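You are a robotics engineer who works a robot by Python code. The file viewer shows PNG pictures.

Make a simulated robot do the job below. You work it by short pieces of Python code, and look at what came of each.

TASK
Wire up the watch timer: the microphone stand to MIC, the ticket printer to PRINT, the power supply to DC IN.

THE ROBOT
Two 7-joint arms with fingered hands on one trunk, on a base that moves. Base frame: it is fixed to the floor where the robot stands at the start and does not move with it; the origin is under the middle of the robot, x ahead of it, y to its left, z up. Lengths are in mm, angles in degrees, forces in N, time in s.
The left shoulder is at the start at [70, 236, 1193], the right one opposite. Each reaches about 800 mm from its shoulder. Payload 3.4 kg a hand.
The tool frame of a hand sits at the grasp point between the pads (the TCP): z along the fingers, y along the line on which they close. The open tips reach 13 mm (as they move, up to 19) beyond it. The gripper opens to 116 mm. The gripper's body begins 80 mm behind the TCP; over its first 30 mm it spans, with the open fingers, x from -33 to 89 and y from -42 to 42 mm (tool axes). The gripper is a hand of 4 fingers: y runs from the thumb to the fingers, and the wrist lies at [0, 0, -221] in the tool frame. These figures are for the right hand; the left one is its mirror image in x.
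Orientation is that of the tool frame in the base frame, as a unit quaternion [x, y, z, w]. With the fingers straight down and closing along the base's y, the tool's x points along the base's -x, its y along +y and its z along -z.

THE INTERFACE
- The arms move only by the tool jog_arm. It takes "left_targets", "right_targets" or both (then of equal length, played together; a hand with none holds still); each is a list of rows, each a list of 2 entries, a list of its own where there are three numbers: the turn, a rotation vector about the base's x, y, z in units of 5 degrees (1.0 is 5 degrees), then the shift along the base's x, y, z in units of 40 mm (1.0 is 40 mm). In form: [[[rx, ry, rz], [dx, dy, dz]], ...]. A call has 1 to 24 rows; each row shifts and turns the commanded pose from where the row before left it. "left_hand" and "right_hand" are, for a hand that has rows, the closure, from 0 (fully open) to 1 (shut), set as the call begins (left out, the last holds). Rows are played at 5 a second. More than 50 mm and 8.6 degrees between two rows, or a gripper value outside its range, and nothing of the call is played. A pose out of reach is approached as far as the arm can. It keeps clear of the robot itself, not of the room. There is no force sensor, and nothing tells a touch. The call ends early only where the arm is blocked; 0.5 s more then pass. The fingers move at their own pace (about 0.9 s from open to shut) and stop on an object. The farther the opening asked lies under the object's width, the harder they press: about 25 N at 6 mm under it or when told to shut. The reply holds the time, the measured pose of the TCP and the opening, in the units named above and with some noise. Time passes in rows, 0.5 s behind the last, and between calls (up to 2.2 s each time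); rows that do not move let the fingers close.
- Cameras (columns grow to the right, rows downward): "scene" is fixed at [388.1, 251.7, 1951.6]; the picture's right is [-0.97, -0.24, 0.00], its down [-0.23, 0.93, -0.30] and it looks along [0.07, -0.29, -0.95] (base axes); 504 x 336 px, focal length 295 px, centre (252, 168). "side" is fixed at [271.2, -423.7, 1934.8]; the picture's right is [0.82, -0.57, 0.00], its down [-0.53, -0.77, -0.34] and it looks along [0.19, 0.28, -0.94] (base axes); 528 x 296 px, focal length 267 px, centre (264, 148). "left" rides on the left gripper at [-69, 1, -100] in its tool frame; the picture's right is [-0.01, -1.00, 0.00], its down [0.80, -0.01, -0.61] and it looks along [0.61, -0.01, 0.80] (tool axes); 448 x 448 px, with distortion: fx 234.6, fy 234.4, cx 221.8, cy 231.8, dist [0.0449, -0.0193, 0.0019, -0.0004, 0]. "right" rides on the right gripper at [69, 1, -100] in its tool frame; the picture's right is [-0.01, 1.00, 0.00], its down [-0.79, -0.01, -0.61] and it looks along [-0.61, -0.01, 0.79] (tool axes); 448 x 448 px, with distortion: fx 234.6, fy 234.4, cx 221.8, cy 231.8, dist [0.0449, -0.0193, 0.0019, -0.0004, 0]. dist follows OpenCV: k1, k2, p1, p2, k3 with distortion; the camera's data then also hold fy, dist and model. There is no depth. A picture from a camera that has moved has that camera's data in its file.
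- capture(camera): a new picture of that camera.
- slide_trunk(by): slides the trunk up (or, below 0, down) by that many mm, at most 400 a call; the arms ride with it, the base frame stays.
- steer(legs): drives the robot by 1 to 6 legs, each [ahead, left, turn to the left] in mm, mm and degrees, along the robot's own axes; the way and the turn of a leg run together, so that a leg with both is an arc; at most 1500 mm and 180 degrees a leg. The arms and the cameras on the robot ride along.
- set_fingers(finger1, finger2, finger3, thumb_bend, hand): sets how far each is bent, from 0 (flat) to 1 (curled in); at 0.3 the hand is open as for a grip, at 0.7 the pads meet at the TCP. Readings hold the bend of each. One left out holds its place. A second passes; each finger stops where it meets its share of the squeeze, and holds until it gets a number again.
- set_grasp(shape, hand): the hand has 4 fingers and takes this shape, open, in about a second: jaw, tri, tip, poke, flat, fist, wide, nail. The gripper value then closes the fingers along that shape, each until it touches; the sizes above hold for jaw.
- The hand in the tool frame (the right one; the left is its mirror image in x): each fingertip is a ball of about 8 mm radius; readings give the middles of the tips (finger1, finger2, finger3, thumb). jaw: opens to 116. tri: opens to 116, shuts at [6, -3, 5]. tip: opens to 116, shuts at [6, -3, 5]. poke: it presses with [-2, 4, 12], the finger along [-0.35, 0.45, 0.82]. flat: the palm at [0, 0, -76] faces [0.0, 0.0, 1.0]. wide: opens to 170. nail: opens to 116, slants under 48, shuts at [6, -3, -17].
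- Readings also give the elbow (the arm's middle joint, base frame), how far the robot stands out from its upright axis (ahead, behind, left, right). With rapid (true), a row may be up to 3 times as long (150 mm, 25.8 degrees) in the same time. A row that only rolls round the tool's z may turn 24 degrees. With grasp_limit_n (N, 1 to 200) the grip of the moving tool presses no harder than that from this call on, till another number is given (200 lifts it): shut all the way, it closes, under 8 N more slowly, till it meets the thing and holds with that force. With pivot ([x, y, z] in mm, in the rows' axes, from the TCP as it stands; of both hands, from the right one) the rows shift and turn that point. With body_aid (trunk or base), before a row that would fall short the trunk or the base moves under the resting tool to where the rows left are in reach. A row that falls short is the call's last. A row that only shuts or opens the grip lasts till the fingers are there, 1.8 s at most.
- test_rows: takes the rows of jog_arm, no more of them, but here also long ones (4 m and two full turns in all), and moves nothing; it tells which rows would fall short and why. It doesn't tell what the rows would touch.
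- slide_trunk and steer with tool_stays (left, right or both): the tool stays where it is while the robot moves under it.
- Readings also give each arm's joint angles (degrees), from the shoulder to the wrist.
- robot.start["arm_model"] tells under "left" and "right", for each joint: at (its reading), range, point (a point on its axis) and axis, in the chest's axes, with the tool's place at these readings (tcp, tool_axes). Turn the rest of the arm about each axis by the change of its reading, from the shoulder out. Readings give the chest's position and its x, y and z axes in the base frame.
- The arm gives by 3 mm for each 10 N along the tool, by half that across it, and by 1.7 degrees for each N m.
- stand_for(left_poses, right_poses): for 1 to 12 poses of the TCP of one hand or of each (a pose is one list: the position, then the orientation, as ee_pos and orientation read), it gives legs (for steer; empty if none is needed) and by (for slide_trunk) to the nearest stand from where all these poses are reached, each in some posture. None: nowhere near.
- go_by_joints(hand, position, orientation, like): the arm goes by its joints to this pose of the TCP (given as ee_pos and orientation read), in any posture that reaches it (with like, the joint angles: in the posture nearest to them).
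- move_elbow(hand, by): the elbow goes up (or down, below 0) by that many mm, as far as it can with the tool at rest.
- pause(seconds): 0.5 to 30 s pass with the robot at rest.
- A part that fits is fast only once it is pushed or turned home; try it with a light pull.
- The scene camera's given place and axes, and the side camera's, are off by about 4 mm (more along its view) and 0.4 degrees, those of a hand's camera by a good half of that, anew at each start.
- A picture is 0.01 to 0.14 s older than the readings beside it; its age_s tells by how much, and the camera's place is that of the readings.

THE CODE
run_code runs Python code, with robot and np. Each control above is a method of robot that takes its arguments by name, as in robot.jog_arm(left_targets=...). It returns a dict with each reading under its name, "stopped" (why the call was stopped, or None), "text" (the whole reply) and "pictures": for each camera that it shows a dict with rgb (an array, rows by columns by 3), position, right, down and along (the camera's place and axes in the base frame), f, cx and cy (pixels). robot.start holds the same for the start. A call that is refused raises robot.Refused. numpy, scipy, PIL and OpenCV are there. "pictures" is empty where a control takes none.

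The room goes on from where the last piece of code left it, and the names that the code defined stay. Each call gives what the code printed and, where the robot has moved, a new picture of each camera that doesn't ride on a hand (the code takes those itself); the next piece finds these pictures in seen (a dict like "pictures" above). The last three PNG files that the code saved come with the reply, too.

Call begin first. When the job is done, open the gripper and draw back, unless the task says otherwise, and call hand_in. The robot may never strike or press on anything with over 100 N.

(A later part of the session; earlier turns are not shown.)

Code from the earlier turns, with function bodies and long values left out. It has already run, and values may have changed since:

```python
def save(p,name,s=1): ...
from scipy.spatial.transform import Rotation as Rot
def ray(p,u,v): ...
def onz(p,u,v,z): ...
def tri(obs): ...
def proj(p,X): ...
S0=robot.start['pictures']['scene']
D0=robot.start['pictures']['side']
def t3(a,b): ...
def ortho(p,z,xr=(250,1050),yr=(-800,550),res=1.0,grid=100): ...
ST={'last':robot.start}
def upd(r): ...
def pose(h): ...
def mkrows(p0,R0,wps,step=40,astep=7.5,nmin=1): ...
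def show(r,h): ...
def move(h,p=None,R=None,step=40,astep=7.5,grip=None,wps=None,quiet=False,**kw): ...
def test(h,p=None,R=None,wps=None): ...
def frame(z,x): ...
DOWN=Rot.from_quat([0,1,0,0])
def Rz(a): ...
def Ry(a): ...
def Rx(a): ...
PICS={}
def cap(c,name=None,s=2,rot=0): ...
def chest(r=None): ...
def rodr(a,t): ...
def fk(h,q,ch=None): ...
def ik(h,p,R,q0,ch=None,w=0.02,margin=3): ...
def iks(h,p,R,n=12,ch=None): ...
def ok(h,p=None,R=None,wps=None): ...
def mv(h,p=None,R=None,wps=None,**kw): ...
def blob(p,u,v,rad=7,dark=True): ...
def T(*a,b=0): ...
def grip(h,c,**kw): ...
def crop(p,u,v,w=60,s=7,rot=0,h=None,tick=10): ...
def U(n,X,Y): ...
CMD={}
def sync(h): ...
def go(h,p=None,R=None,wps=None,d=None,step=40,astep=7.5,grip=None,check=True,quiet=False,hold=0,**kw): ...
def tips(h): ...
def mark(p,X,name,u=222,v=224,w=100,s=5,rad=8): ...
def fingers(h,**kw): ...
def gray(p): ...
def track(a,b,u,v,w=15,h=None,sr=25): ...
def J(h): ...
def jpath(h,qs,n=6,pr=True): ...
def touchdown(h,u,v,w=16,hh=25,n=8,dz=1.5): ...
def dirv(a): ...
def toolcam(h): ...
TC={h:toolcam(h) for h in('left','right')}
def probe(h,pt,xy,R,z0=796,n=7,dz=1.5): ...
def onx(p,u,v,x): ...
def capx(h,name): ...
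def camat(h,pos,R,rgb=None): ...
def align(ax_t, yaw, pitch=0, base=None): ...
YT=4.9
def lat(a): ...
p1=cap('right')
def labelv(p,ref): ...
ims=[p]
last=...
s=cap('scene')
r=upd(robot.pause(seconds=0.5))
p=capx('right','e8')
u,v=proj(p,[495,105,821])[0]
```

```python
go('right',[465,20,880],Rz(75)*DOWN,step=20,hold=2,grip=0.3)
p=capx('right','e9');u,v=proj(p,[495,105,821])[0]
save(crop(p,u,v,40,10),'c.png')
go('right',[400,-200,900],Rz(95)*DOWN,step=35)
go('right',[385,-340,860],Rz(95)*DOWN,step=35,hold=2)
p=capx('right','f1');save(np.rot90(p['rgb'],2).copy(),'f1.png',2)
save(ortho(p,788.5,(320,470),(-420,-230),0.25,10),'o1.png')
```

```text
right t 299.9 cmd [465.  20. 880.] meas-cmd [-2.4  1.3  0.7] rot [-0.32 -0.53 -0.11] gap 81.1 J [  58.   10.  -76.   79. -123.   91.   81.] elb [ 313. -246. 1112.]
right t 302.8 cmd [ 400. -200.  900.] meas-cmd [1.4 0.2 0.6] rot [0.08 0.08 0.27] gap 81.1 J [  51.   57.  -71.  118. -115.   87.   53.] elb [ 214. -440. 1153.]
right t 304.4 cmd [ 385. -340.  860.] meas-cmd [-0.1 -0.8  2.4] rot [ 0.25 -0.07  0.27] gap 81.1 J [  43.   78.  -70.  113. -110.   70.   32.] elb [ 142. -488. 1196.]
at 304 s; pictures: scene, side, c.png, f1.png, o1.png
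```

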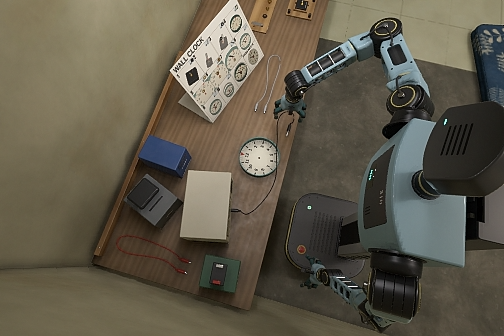

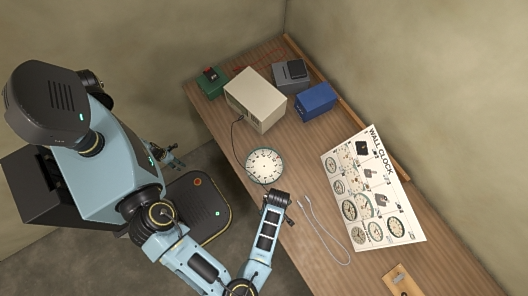

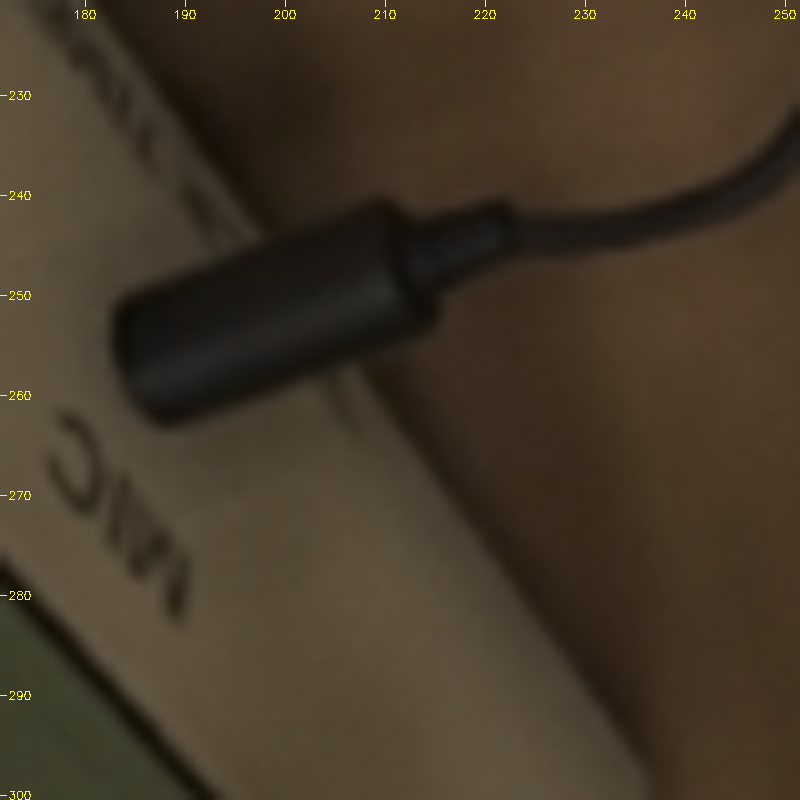

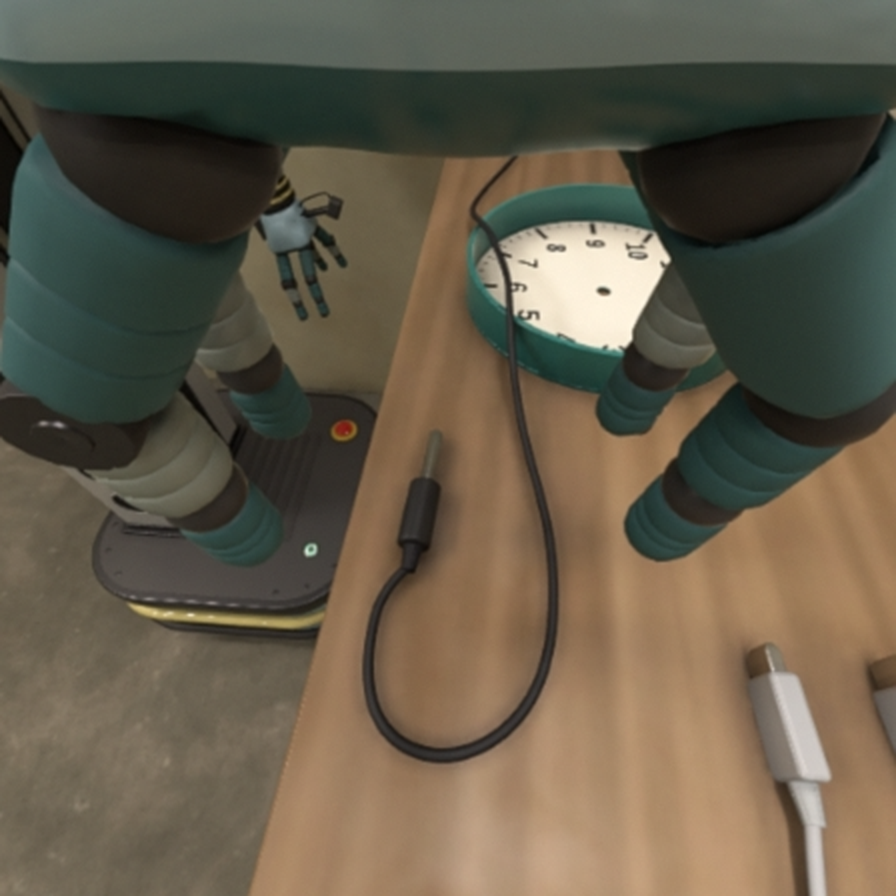

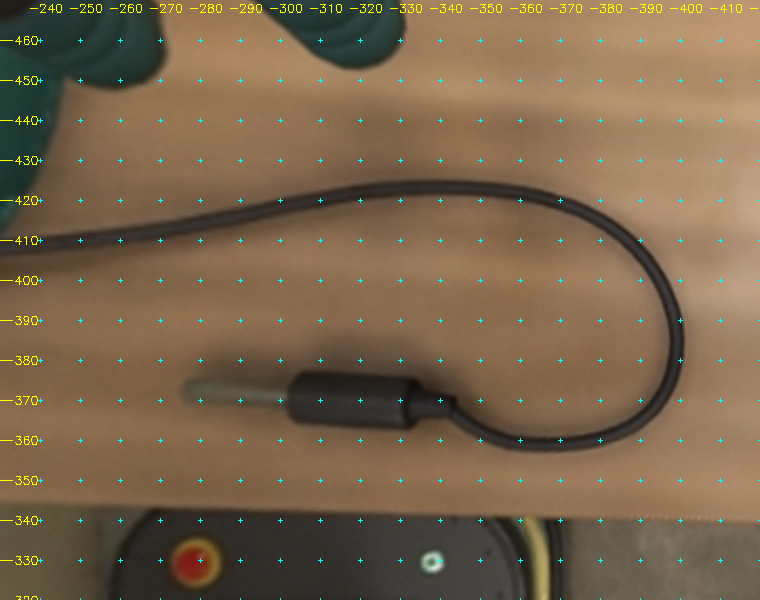

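```python
s=cap('scene');d=cap('side')
a=ortho(S0,926,(450,720),(-60,290),0.6,50);b=ortho(s,926,(450,720),(-60,290),0.6,50)
a2=ortho(D0,926,(450,720),(-60,290),0.6,50);b2=ortho(d,926,(450,720),(-60,290),0.6,50)
save(np.vstack([np.hstack([a,b]),np.hstack([a2,b2])]),'o1.png')
```

```text
at 304 s; pictures: o1.png
```

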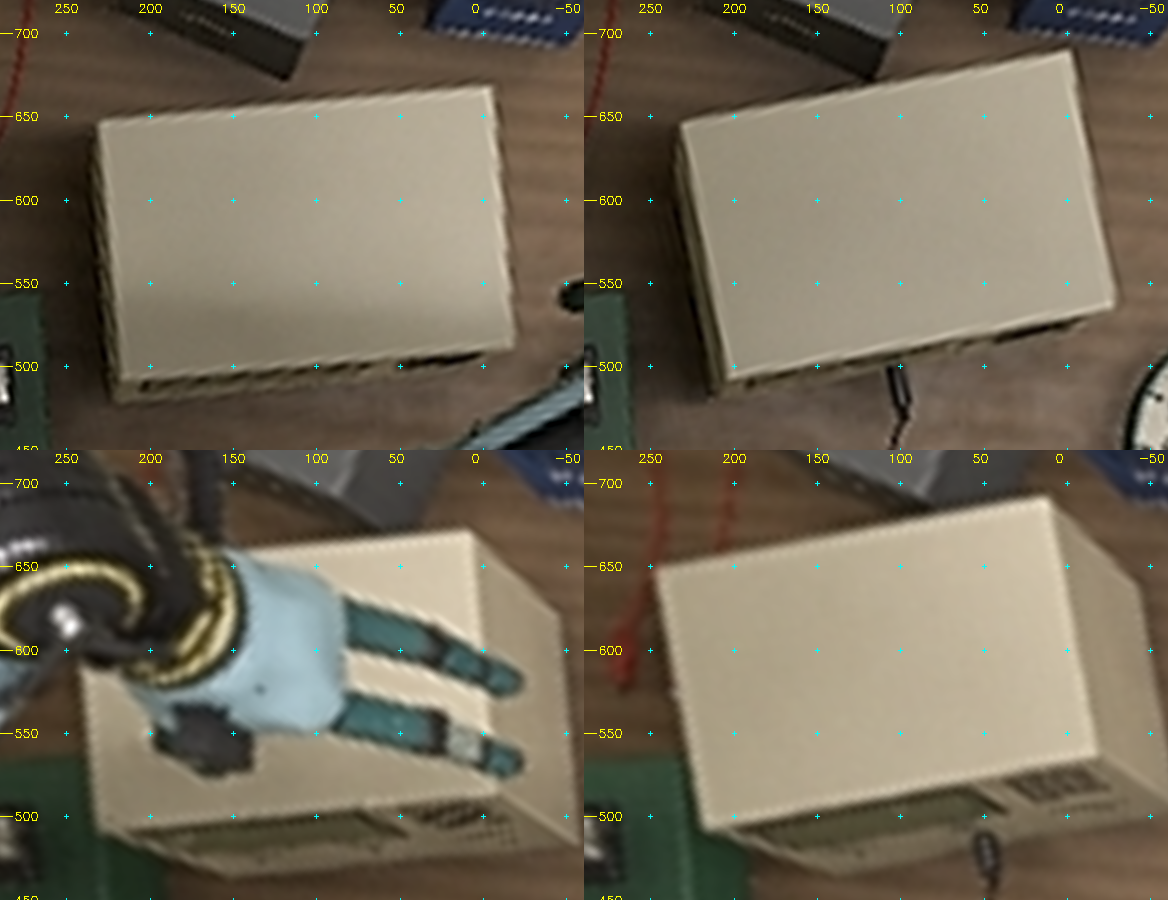

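```python
c=TC['right']
def UU(X,Y):return 447-(X/2-.25),447-(Y/2-.25)
for nm,pts in (('jaw25',[(745,165),(748,428),(597,497),(545,530)]),('jaw81',[(760,160),(835,405),(700,490),(660,530)]),('jaw116',[(765,160),(812,405),(762,495),(740,525)]),('nail8',[(750,170),(845,420),(607,452),(510,482)])):
    print(nm,[onx(c,*UU(*q),19).round(0).tolist() for q in pts])
save(np.hstack([crop('f1',295,335,40,8),crop('e8',430,150,40,8)[:640]]) if 0 else crop('f1',295,325,45,10),'c.png')
save(np.hstack([crop(D0,255,80,45,8),crop(S0,345,45,45,8)]),'c2.png')
```

```text
jaw25 [[19.0, -29.0, -78.0], [19.0, -51.0, -35.0], [19.0, -31.0, -11.0], [19.0, -22.0, 5.0]]
jaw81 [[19.0, -30.0, -78.0], [19.0, -62.0, -41.0], [19.0, -52.0, -14.0], [19.0, -50.0, 5.0]]
jaw116 [[19.0, -31.0, -78.0], [19.0, -58.0, -41.0], [19.0, -66.0, -11.0], [19.0, -68.0, 3.0]]
nail8 [[19.0, -30.0, -78.0], [19.0, -66.0, -37.0], [19.0, -29.0, -28.0], [19.0, -12.0, -17.0]]
at 304 s; pictures: c.png, c2.png
```

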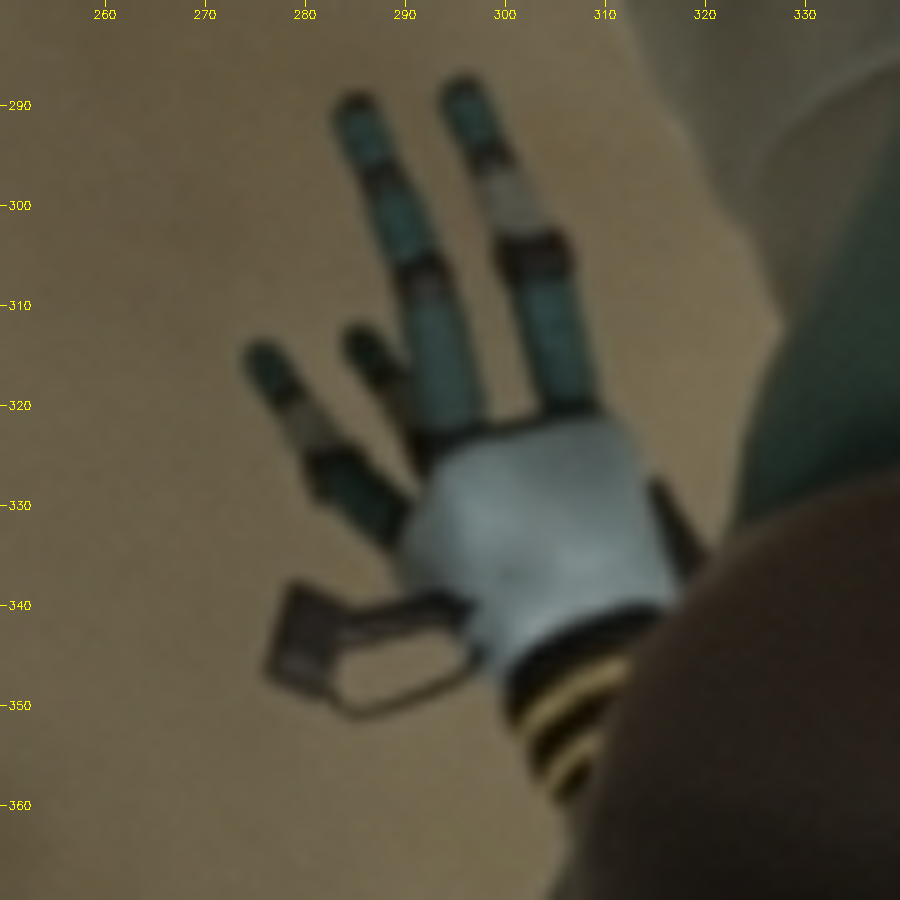

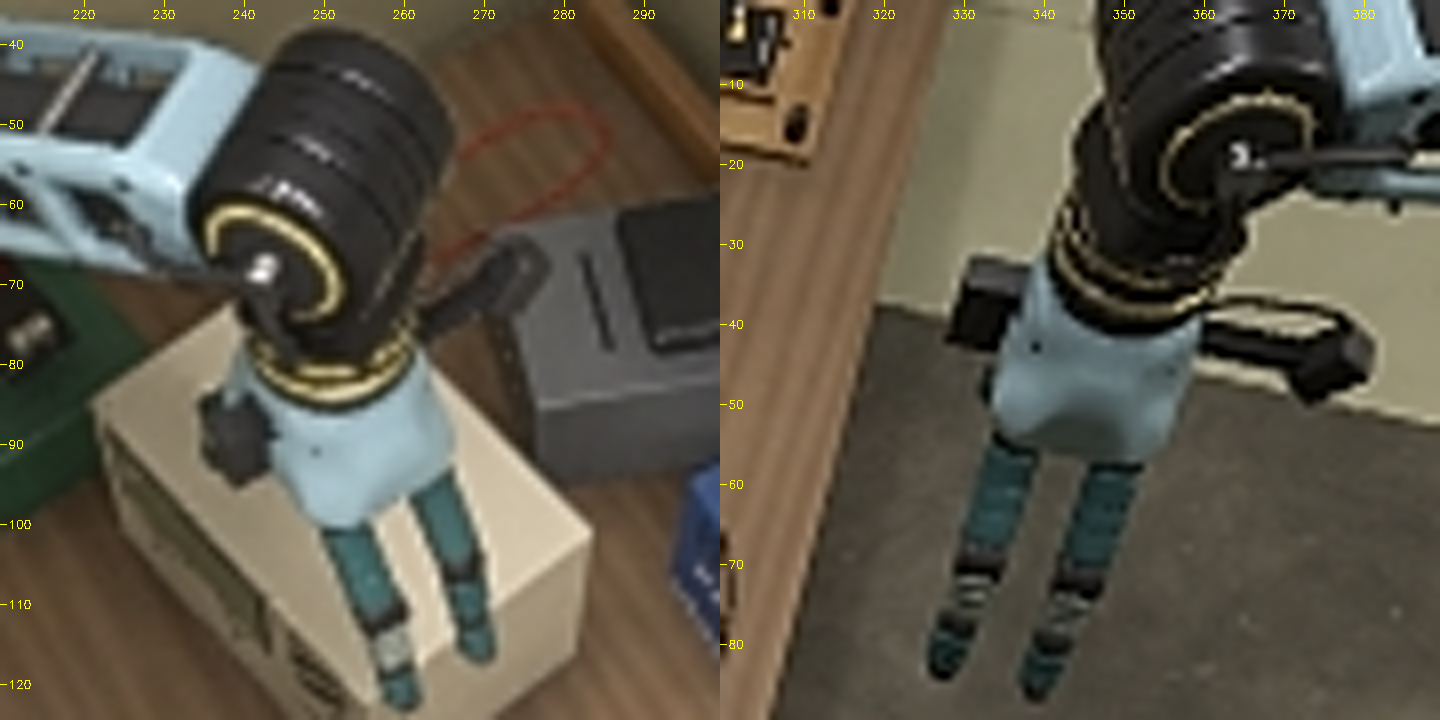

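```python
OB={'timer':dict(c=[594,110],yaw=10.9,h=[80,120],z=(781,927)),
'stand':dict(c=[492,326],yaw=4.0,h=[61,54],z=(781,850)),
'standtop':dict(c=[492,326],yaw=4.0,h=[30,42],z=(850,912)),
'printer':dict(c=[815,134],yaw=-23,h=[78,64],z=(781,875)),
'lid':dict(c=[845,121],yaw=-23,h=[42,50],z=(875,898)),
'psu':dict(c=[827,-47],yaw=-6,h=[79,49],z=(781,894)),
'rail':dict(c=[955,-100],yaw=-1.8,h=[18,520],z=(781,820)),
'card':dict(c=[690,-480],yaw=-20,h=[110,200],z=(781,1080)),
'backwall':dict(c=[1068,0],yaw=-1.8,h=[100,2000],z=(0,2500)),
'leftwall':dict(c=[0,549],yaw=-1.8,h=[3000,100],z=(0,2500)),
'table':dict(c=[655,-500],yaw=-1.8,h=[318,935],z=(750,780)),
'dial':dict(c=[463,-151],r=88,z=(781,813))}
def sdf(o,P):
    d=P[:,:2]-o['c'];zc=(o['z'][0]+o['z'][1])/2;dz=np.abs(P[:,2]-zc)-(o['z'][1]-zc)
    if 'r' in o:q=np.stack([np.linalg.norm(d,axis=1)-o['r'],dz],1)
    else:
        a=np.radians(o['yaw']);q=np.stack([np.abs(d@[np.cos(a),np.sin(a)])-o['h'][0],np.abs(d@[-np.sin(a),np.cos(a)])-o['h'][1],dz],1)
    return np.linalg.norm(np.maximum(q,0),axis=1)+np.minimum(q.max(1),0)
def handsph(h,tp=None):
    tp=np.array(tp if tp is not None else ST['last'][h+'_fingertips'],float);S=[];N=[]
    for k,t in enumerate(tp):
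        x=np.sign(t[0])*19;s=1 if k<2 else -1;y=t[1]*s
        if t[2]<-8 and y<60: P=[(30,-78),(np.interp(y,[8,25],[68,78]),-40),(y+17,-28),(y,t[2])]
        else: P=[(30,-78),(np.interp(y,[5,22,50,66,100],[46,52,62,62,70]),-37),(np.interp(y,[5,22,50,66,100],[17,31,53,66,92]),t[2]-16),(y,t[2])]
        rr=[13,12.5,9.5,8]
        for i in range(3):
            for f in (0,.33,.67):
                a=np.array(P[i])*(1-f)+np.array(P[i+1])*f;S.append([x,s*a[0],a[1],rr[i]*(1-f)+rr[i+1]*f]);N.append('f%d.%d'%(k,i))
        S.append([x,s*y,t[2],8]);N.append('tip%d'%k)
    m=1 if h=='right' else -1
    for x in(-20,0,20):
        for y in(-29,-10,10,29):
            for z in(-88,-100,-112):S.append([x,y,z,13]);N.append('palm')
    for z in(-140,-160,-180):S.append([0,0,z,38]);N.append('wrist')
    S+=[[0,0,-221,58],[m*72,0,-105,19],[m*50,0,-112,12],[-m*42,0,-120,14]];N+=['wristj','cam','cam','lamp']
    return np.array(S),N
def clear(h,p,R,tp=None,skip=(),S=None):
    S,N=S or handsph(h,tp);P=p+R.apply(S[:,:3]);out=[]
    for k,o in OB.items():
        if k in skip:continue
        d=sdf(o,P)-S[:,3];i=d.argmin();out.append((round(float(d[i]),1),k,N[i]))
    return sorted(out)
def pathclear(h,p0,R0,wps,tp=None,skip=()):
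    S=handsph(h,tp);best=(1e9,)
    for p1,R1 in wps:
        p1=p0 if p1 is None else np.array(p1,float);R1=R0 if R1 is None else R1
        rv=(R1*R0.inv()).as_rotvec();n=int(max(1,np.linalg.norm(p1-p0)/8,np.degrees(np.linalg.norm(rv))/4))
        for s in np.linspace(0,1,n+1)[1:]:
            c=clear(h,p0+(p1-p0)*s,Rot.from_rotvec(rv*s)*R0,skip=skip,S=S)[0]
            if c[0]<best[0]:best=c
        p0,R0=p1,R1
    return best
_go=go
def go(h,p=None,R=None,wps=None,d=None,margin=4,skip=(),**kw):
    p0,R0=CMD[h]
    if d is not None:p=p0+np.array(d,float)
    wps=wps or [(p,R)]
    tp=np.array(ST['last'][h+'_fingertips'],float)
    cs=[pathclear(h,p0,R0,wps,tp,skip=tuple(skip)+('table',))]
    if kw.get('grip') is not None:
        t2=tp.copy();t2[:,1]=np.array([1,1,-1,-1])*(8+58*(1-kw['grip']));cs.append(pathclear(h,p0,R0,wps,t2,skip=tuple(skip)+('table',)))
    ct=pathclear(h,p0,R0,wps,tp,skip=[k for k in OB if k!='table'])
    if min(cs)[0]<margin or ct[0]<-5: raise RuntimeError('clearance %s %s'%(min(cs),ct))
    return _go(h,wps=wps,**kw)
print(clear('right',np.array([465,20,880.]),Rz(75)*DOWN)[:2],clear('right',*CMD['right'])[:3])
grip('right',0.74)
go('right',[368.5,-342,825],Rz(87)*DOWN,step=20,hold=2)
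p=capx('right','f2')
save(ortho(p,788.5,(330,430),(-410,-250),0.2,10),'o1.png');save(crop(p,222,220,80,5),'c.png')
```

```text
[(-12.5, 'timer', 'f2.1'), (77.3, 'dial', 'tip3')] [(66.2, 'table', 'tip2'), (82.6, 'dial', 'tip2'), (148.0, 'card', 'f3.1')]
right grip 0.74 gap 28.9 [0.6, 0.6, 0.61, 0.6] [[19.1, 21.5, 5.9], [-18.3, 21.6, 3.4], [-18.1, -21.7, 4.9], [18.1, -22.4, 5.5]]
right t 306.9 cmd [ 368.5 -342.   825. ] meas-cmd [2.2 1.7 2.6] rot [0.08 0.08 0.08] gap 29.7 J [  39.   76.  -72.  111. -113.   65.   41.] elb [ 139. -486. 1184.]
at 307 s; pictures: scene, side, o1.png, c.png
```

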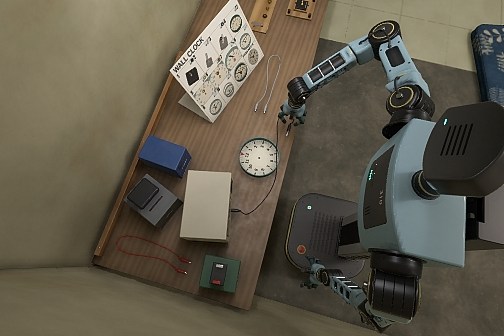

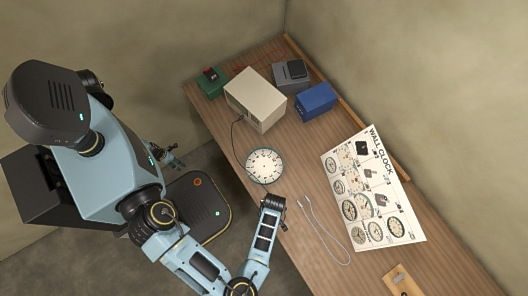

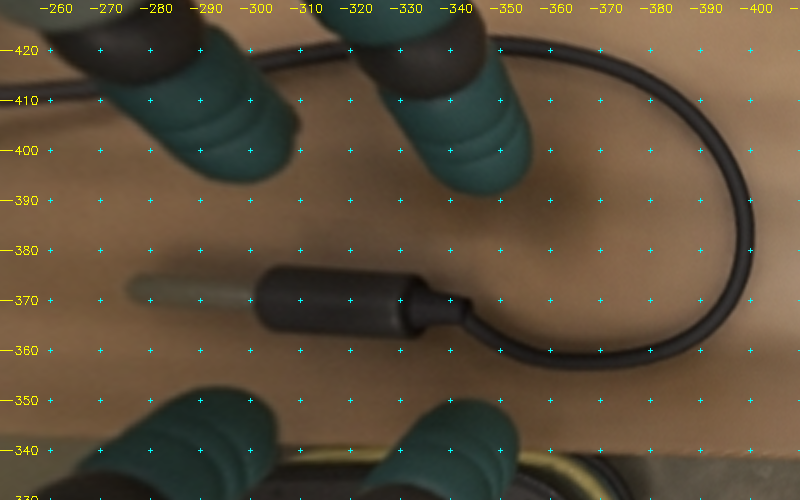

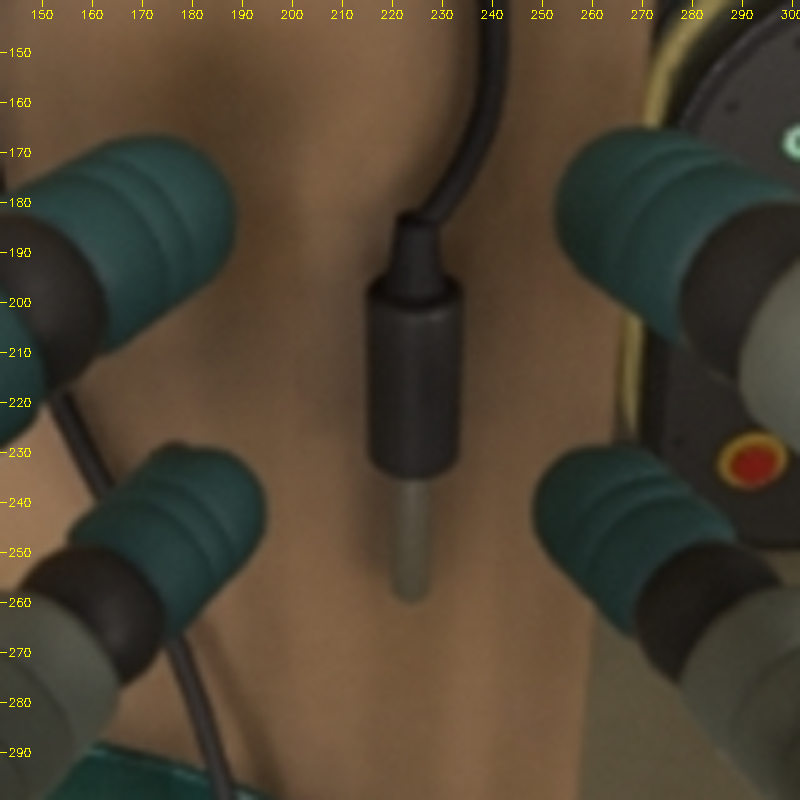

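```python
np.set_printoptions(precision=1)
def chestat(x,y,hd,z): return np.array([x,y,z],float),Rz(hd).as_matrix()
Rs=Rz(-3)*DOWN
q0=np.array([45,-9,-69,63,-144,89,156.])
for (x,y,hd,z) in [(0,50,0,1250),(0,50,15,1250),(-50,60,25,1250),(-100,70,30,1250),(-100,80,40,1300),(-150,90,40,1250),(-60,70,35,1350),(-120,90,45,1350)]:
    out=[]
    for tp in ([345,318,826],[392,321,826]):
        q,e=ik('right',np.array(tp,float),Rs,q0,chestat(x,y,hd,z),w=0.05);out.append((q.round(),round(e,1)))
    ch=chestat(x,y,hd,z);pl=fk('left',J('left'),ch)[2]
    print((x,y,hd,z),out,'left max y',pl[:,1].max().round())
print(ST['last']['chest position'],J('left'),ST['last']['stands out'])
```

```text
(0, 50, 0, 1250) [(array([  47.,  -20.,  -82.,   60., -135.,   79.,  169.]), np.float64(74.5)), (array([  55.,  -20.,  -88.,   55., -125.,   74.,  169.]), np.float64(84.2))] left max y 347.0
(0, 50, 15, 1250) [(array([  43.,  -20.,  -65.,   52., -148.,   87.,  169.]), np.float64(20.9)), (array([  57.,  -20.,  -80.,   41., -126.,   78.,  169.]), np.float64(22.2))] left max y 334.0
(-50, 60, 25, 1250) [(array([  45.,  -11.,  -57.,   54., -149.,   90.,  169.]), np.float64(0.0)), (array([  54.,  -13.,  -60.,   38., -141.,   83.,  163.]), np.float64(0.1))] left max y 324.0
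(-100, 70, 30, 1250) [(array([  48.,   -1.,  -57.,   56., -141.,   88.,  168.]), np.float64(0.0)), (array([  55.,   -5.,  -57.,   39., -138.,   82.,  159.]), np.float64(0.1))] left max y 321.0
(-100, 80, 40, 1300) [(array([  35.,   12.,  -47.,   67., -147.,   87.,  169.]), np.float64(0.0)), (array([  44.,   12.,  -53.,   55., -139.,   81.,  165.]), np.float64(0.0))] left max y 308.0
(-150, 90, 40, 1250) [(array([  43.,   18.,  -50.,   69., -138.,   90.,  167.]), np.float64(0.0)), (array([  50.,   16.,  -50.,   54., -136.,   86.,  159.]), np.float64(0.0))] left max y 318.0
(-60, 70, 35, 1350) [(array([  37.,   -1.,  -55.,   50., -149.,   76.,  169.]), np.float64(0.0)), (array([  46.,   -4.,  -59.,   34., -140.,   70.,  162.]), np.float64(0.1))] left max y 307.0
(-120, 90, 45, 1350) [(array([  34.,   19.,  -51.,   62., -141.,   76.,  169.]), np.float64(0.0)), (array([  41.,   17.,  -52.,   48., -137.,   72.,  161.]), np.float64(0.0))] left max y 309.0
[6.5, 7.3, 1252.7] [-22.1  15.9 -35.6  50.8 139.5  15.3 -13.2] [425.0, 263.0, 366.0, 563.0]
at 307 s; pictures: none, as the robot has not moved
```

```python
def pick(h,zc,force=10,press=3,lift=14):
    p=CMD[h][0].copy()
    go(h,[p[0],p[1],zc+7],step=12,quiet=True)
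    go(h,[p[0],p[1],zc],step=4,hold=2,check=False)
    p0=cap(h)
    grip(h,1.0,grasp_limit_n=force);r=upd(robot.pause(seconds=0.5));print(r[h+'_fingertips'])
    p1=cap(h)
    go(h,d=[0,0,-press],step=3,hold=2,check=False)
    p2=cap(h)
    go(h,d=[0,0,press+lift],step=5,hold=2,check=False);print(ST['last'][h+'_fingertips'])
    p3=cap(h)
    save(np.hstack([crop(p,222,230,45,4,h=80) for p in (p0,p1,p2,p3)]),'c.png')
    return p0,p1,p2,p3
go('right',d=[-2.2,1.5,-5],R=Rz(86)*DOWN)
PK=pick('right',793.0)
```

```text
right t 307.6 cmd [ 366.3 -340.5  820. ] meas-cmd [2.4 0.2 2.6] rot [-0.3  0.   0.2] gap 29.7 J [  38.   76.  -72.  111. -114.   65.   42.] elb [ 142. -486. 1189.]
right t 310.0 cmd [ 366.3 -340.5  793. ] meas-cmd [1.5 1.3 0.9] rot [-0.2  0.   0.1] gap 29.7 J [  37.   73.  -73.  107. -116.   62.   42.] elb [ 147. -481. 1171.]
right grip 1.0 gap 0.1 [0.7, 0.67, 0.68, 0.7] [[18.6, 7.2, 6.2], [-19.2, 13.0, 3.7], [-19.2, -10.5, 3.6], [18.5, -3.7, 5.0]]
[[18.6, 7.2, 6.2], [-19.2, 13.0, 3.7], [-18.9, -10.3, 5.1], [18.5, -3.7, 5.0]]
right t 314.4 cmd [ 366.3 -340.5  790. ] meas-cmd [1.  1.9 4.5] rot [-0.2 -0.1  0.1] gap 0.1 J [  36.   73.  -73.  107. -117.   62.   42.] elb [ 147. -481. 1171.]
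right t 316.7 cmd [ 366.3 -340.5  807. ] meas-cmd [1.1 1.8 0.2] rot [-0.2  0.   0.1] gap 0.1 J [  37.   74.  -73.  109. -116.   63.   43.] elb [ 144. -483. 1176.]
[[18.7, 5.8, 5.7], [-19.2, 13.0, 3.7], [-18.9, -10.3, 5.1], [18.5, -3.7, 5.0]]
at 317 s; pictures: scene, side, c.png
```

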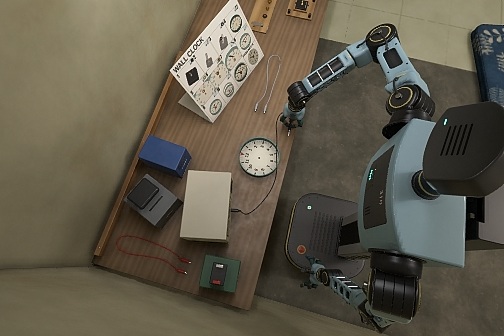

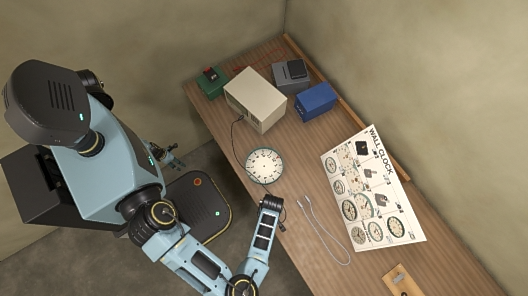

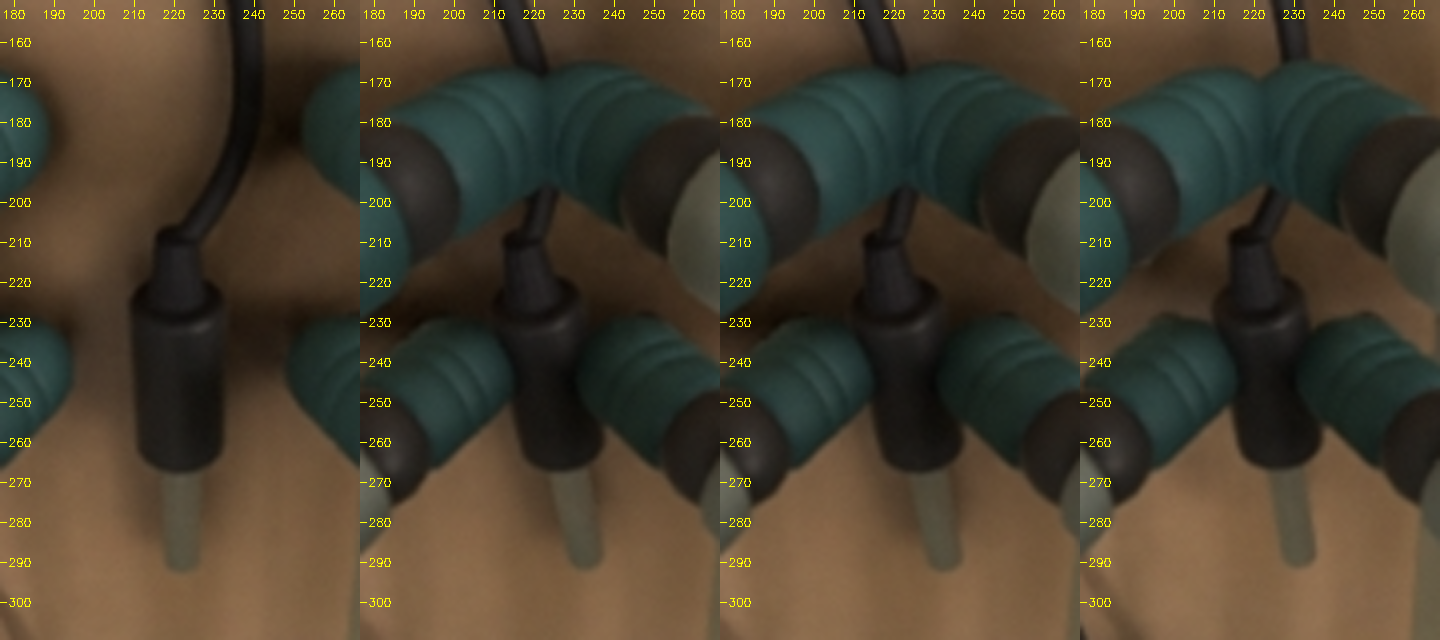

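```python
def held(h,thr=9):
    t=np.array(ST['last'][h+'_fingertips']);return (t[1,1]-t[2,1])/2>thr
ims=[]
for tp,a in (([385,-320,845],86),([395,-180,850],86),([395,-40,850],86),([395,30,850],80)):
    go('right',tp,Rz(a)*DOWN,step=18,astep=4,check=False);ims.append(cap('right'))
    if not held('right'):print('DROPPED');break
save(np.hstack([crop(p,222,230,45,4,h=80) for p in ims]),'c.png')
```

```text
right t 317.9 cmd [ 385. -320.  845.] meas-cmd [ 0.2  1.1 -0.2] rot [-0.2  0.1  0.1] gap 0.1 J [  41.   73.  -70.  112. -114.   70.   44.] elb [ 154. -480. 1179.]
right t 320.1 cmd [ 395. -180.  850.] meas-cmd [-0.1  2.6  0.9] rot [-0.2  0.1  0.1] gap 0.1 J [  46.   51.  -74.  112. -122.   83.   63.] elb [ 222. -422. 1125.]
right t 322.9 cmd [395. -40. 850.] meas-cmd [-0.1  3.2  0.9] rot [-0.2  0.1  0.1] gap 0.1 J [  49.   25.  -77.  101. -127.   91.   76.] elb [ 274. -318. 1087.]
right t 324.2 cmd [395.  30. 850.] meas-cmd [-1.2  0.9 -0.9] rot [-0.4 -0.   0.4] gap 0.1 J [  50.   12.  -78.   90. -130.   92.   84.] elb [ 288. -253. 1081.]
at 324 s; pictures: scene, side, c.png
```

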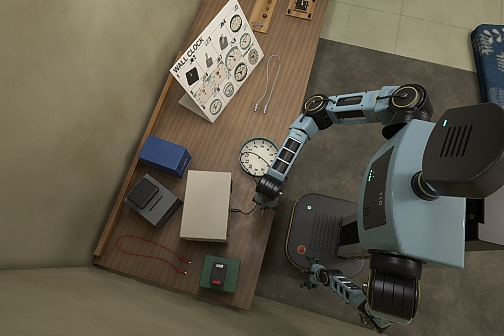

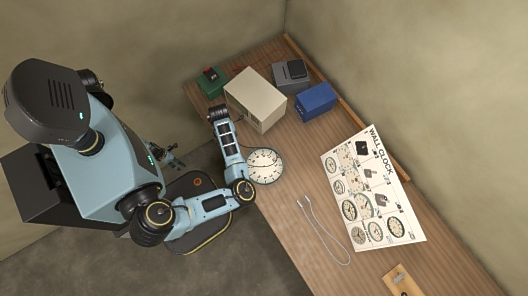

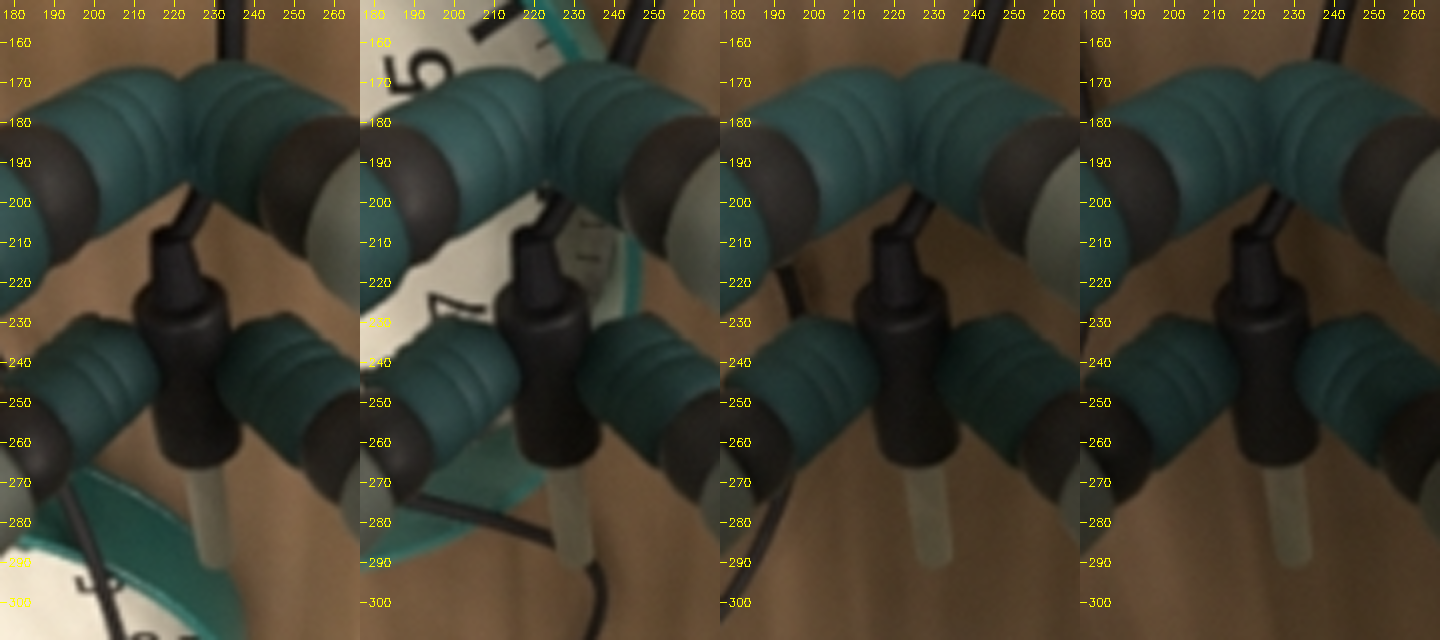

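```python
def drive(x,y,hd,stay=None,order='tr'):
    bx,by,bh=ST['last']['robot x, y, heading'];legs=[]
    a=np.radians(bh if order=='tr' else hd);dx,dy=x-bx,y-by
    tl=[float(dx*np.cos(a)+dy*np.sin(a)),float(-dx*np.sin(a)+dy*np.cos(a)),0];rl=[0,0,float(hd-bh)]
    legs=[l for l in ([tl,rl] if order=='tr' else [rl,tl]) if np.hypot(l[0],l[1])>3 or abs(l[2])>0.5]
    r=upd(robot.steer(legs=legs,**({'tool_stays':stay} if stay else {})))
    print('base',r['robot x, y, heading'],'stopped',r['stopped'],'out',r['stands out'],'t',r['time_s'])
    if 'short' in r['text']:print(r['text'])
    for h in('left','right'):sync(h);show(r,h)
    return r
drive(-75,20,0,'right');print(held('right'))
drive(-160,80,40,'right','rt');print(held('right'))
save(crop(cap('right'),222,230,45,4,h=80),'c.png')
```

```text
base [-74.5, 17.5, 0.1] stopped None out [522.0, 263.0, 367.0, 312.0] t 326.8
left t 326.8 pos [49.9, 249.7, 491.6] q [-0.001, 0.991, -0.003, 0.13] gap 115.7 J [-22.1, 15.8, -35.5, 50.7, 139.3, 15.2, -13.1] elb [-80.3, 313.2, 996.0] stopped: None
right t 326.8 pos [393.6, 30.8, 849.2] q [-0.643, 0.766, -0.004, 0.0] gap 0.1 J [55.0, 7.2, -75.4, 72.5, -126.1, 87.7, 71.5] elb [224.1, -227.1, 1100.9] stopped: None
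True
base [-156.5, 81.5, 40.2] stopped None out [442.0, 263.0, 365.0, 565.0] t 335.5
left t 335.5 pos [-211.3, 334.3, 491.6] q [-0.338, 0.932, 0.043, 0.124] gap 115.7 J [-22.0, 15.8, -35.6, 50.7, 139.4, 15.3, -13.1] elb [-353.2, 300.4, 994.3] stopped: None
right t 335.5 pos [395.0, 26.2, 849.2] q [-0.641, 0.768, -0.001, 0.0] gap 0.1 J [32.6, 77.5, -58.9, 104.7, -108.1, 68.5, 77.6] elb [262.3, -222.3, 1188.2] stopped: None
False
at 336 s; pictures: scene, side, c.png
```

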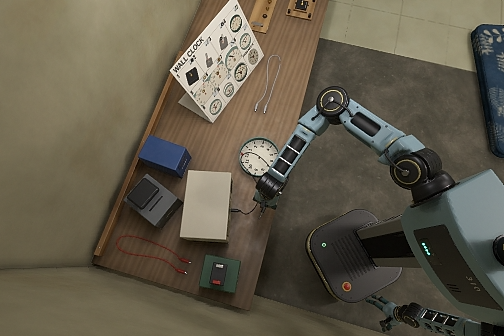

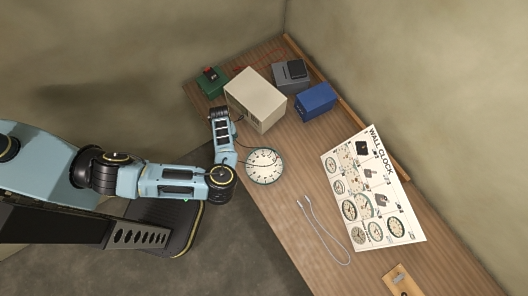

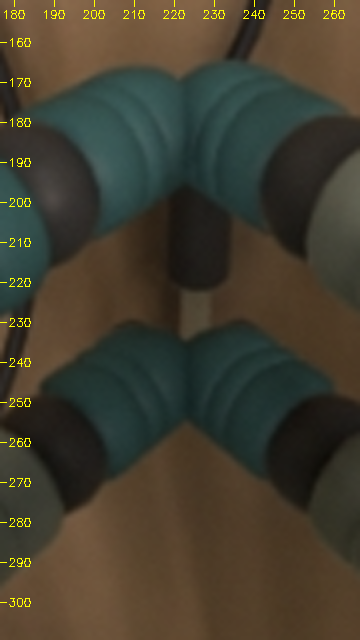

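```python
grip('right',0.74,grasp_limit_n=200)
p=capx('right','f3');save(ortho(p,788.5,(340,470),(-30,130),0.2,10),'o1.png')
go('right',[370,230,850],Rz(30)*DOWN,step=30)
SO=np.array([431,320,820.])
obs=[]
for n,tp,a in (('g1',[350,280,826],12),('g2',[348,335,826],-3),('g3',[355,312,850],0),('g4',[352,314,826],-2)):
    go('right',tp,Rz(a)*DOWN,step=20,hold=2)
    p=capx('right',n);u,v=proj(p,SO)[0];print(u,v)
save(np.hstack([crop(PICS[n],*proj(PICS[n],SO)[0],40,5) for n in('g1','g2','g3','g4')]),'c.png')
save(np.rot90(p['rgb'],2).copy(),'g4.png',2)
```

```text
right grip 0.74 gap 29.5 [0.6, 0.6, 0.59, 0.6] [[18.4, 23.3, 5.2], [-19.2, 23.8, 5.1], [-19.5, -23.0, 5.0], [18.2, -22.9, 5.0]]
right t 339.0 cmd [370. 230. 850.] meas-cmd [-1.   1.9  0. ] rot [-0.5 -0.3 -0.1] gap 29.5 J [  46.   38.  -58.   85. -124.   88.  138.] elb [ 279.  -56. 1100.]
right t 340.2 cmd [350. 280. 826.] meas-cmd [0.4 0.1 0.6] rot [-0.4 -0.3  0.2] gap 29.5 J [  46.   27.  -59.   74. -129.   86.  156.] elb [ 262.  -12. 1084.]
251.19804146289545 309.7438037147126
right t 342.3 cmd [348. 335. 826.] meas-cmd [-0.1  0.4  1.3] rot [-0.3  0.1  0. ] gap 29.5 J [  51.   14.  -58.   58. -132.   85.  167.] elb [ 248.   50. 1093.]
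207.08659908098048 305.7568339244374
right t 343.3 cmd [355. 312. 850.] meas-cmd [0.6 2.1 0.7] rot [-0.2  0.  -0.1] gap 29.5 J [  50.   20.  -57.   67. -130.   89.  166.] elb [ 259.   26. 1098.]
228.17032647591586 276.9759942415618
right t 344.3 cmd [352. 314. 826.] meas-cmd [ 1.4  0.2 -0.4] rot [-0.1 -0.3  0.2] gap 29.5 J [  49.   19.  -58.   64. -132.   86.  167.] elb [ 251.   28. 1088.]
231.56808094356953 303.59648673803423
at 344 s; pictures: scene, side, o1.png, c.png, g4.png
```

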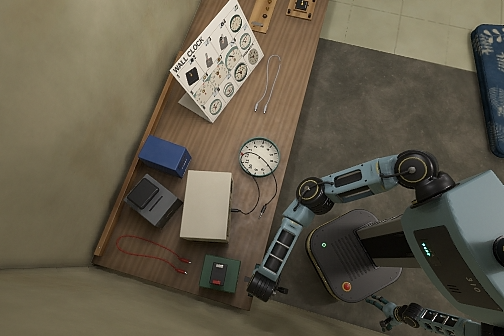

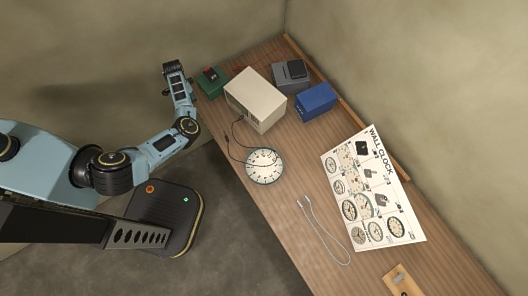

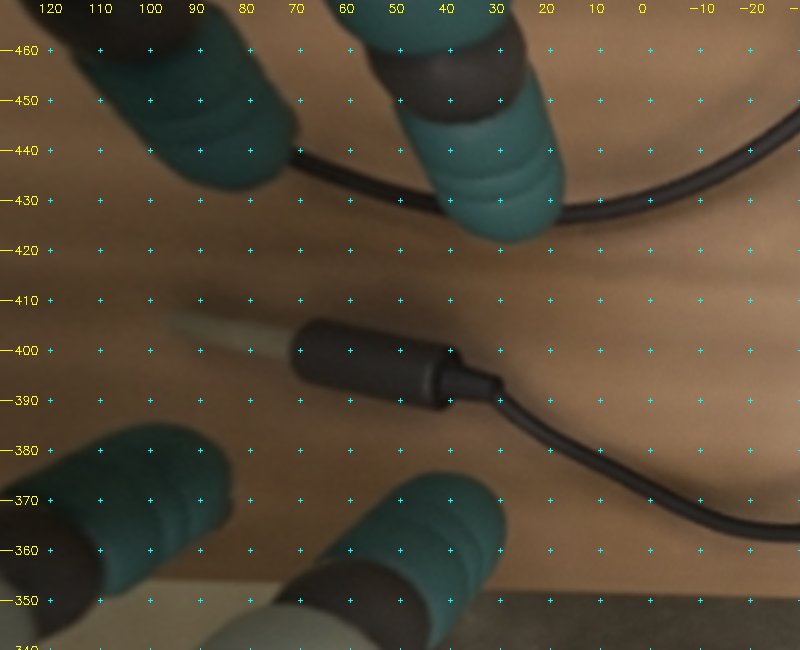

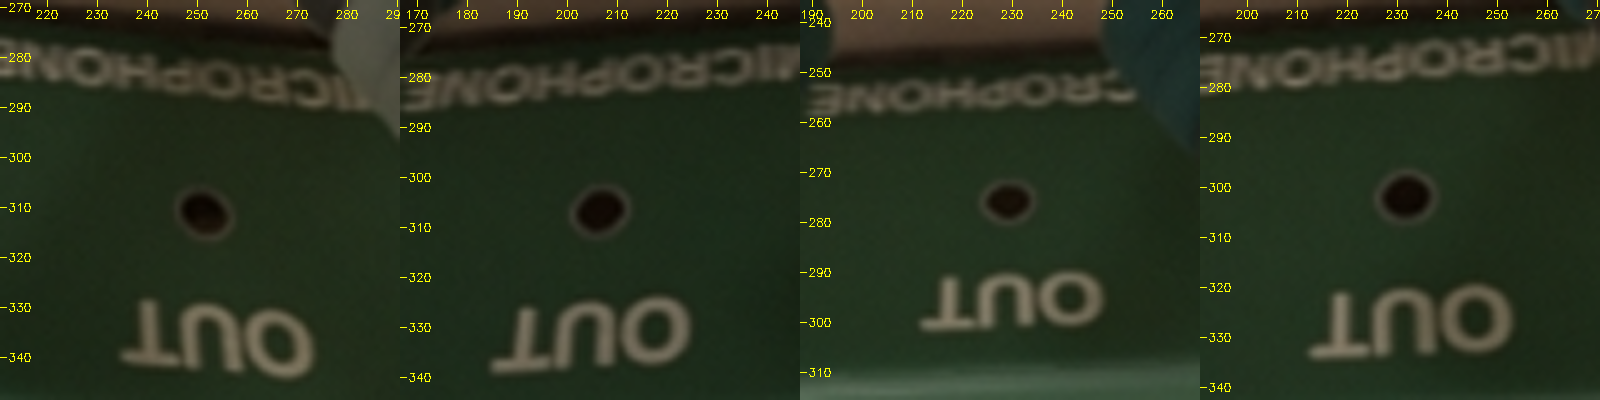

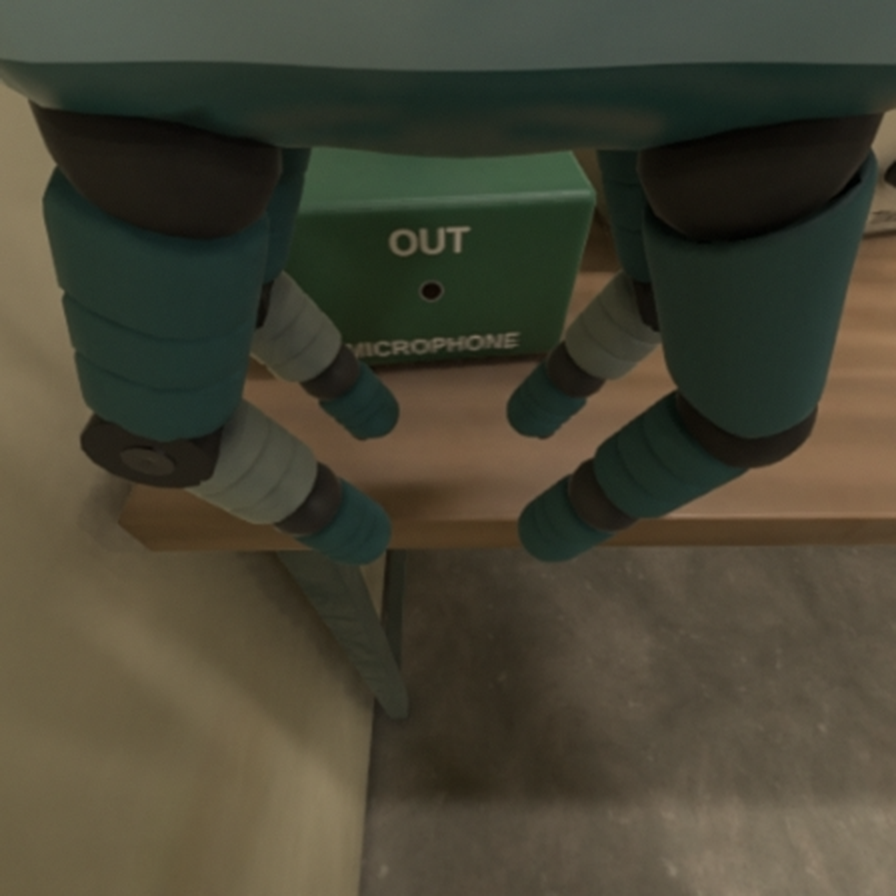

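```python
np.set_printoptions(precision=2)
obs=[]
for n,(u,v) in (('g1',(251.3,311.3)),('g2',(206.5,306.6)),('g3',(229.2,275.8)),('g4',(231.8,302))):
    b=blob(PICS[n],u,v,7);print(np.round(b,1));obs.append((PICS[n],u,v))
print(tri(obs),tri([(camat('right',*o[0]['cmd']),o[1],o[2]) for o in obs]))
for n,q in (('g4',[(298,208),(590,190)]),):
    a,b=[onz(PICS[n],*UU(*x),850) for x in q];print(a,b,np.degrees(np.arctan2(b[0]-a[0],a[1]-b[1])))
a,b=[onz(PICS['g4'],*UU(*x),782) for x in [(392,365),(540,359)]];print(a,b,np.degrees(np.arctan2(b[0]-a[0],a[1]-b[1])))
go('right',[370,230,850],Rz(30)*DOWN,step=30)
go('right',[393,32,850],Rz(78)*DOWN,step=35)
go('right',[393,32,822],hold=2)
p=capx('right','g5');save(ortho(p,788.5,(350,450),(-20,120),0.2,10),'o1.png')
```

```text
[251.  310.7]
[206.6 306.8]
[229.2 275.9]
[231.9 302. ]
(array([429.28, 320.1 , 821.19]), array([1.23, 0.68, 0.98, 1.07])) (array([428.73, 317.95, 821.53]), array([1.05, 0.8 , 0.9 , 0.77]))
[430.15 360.54 850.  ] [438.67 267.14 850.  ] 5.211398796627157
[430.21 338.03 782.  ] [431.54 273.78 782.  ] 1.188162813562323
right t 345.8 cmd [370. 230. 850.] meas-cmd [ 1.   0.5 -1. ] rot [-0.24 -0.42  0.02] gap 29.5 J [  45.   38.  -58.   84. -124.   87.  138.] elb [ 276.  -57. 1102.]
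right t 348.6 cmd [393.  32. 850.] meas-cmd [-0.8 -0.2 -2. ] rot [ 0.14 -0.18 -0.02] gap 29.5 J [  31.   76.  -57.  105. -109.   69.   80.] elb [ 259. -217. 1188.]
right t 349.5 cmd [393.  32. 822.] meas-cmd [ 1.   1.7 -1.6] rot [ 0.14 -0.18 -0.02] gap 29.5 J [  30.   73.  -58.  101. -111.   67.   79.] elb [ 259. -213. 1173.]
at 349 s; pictures: scene, side, o1.png
```

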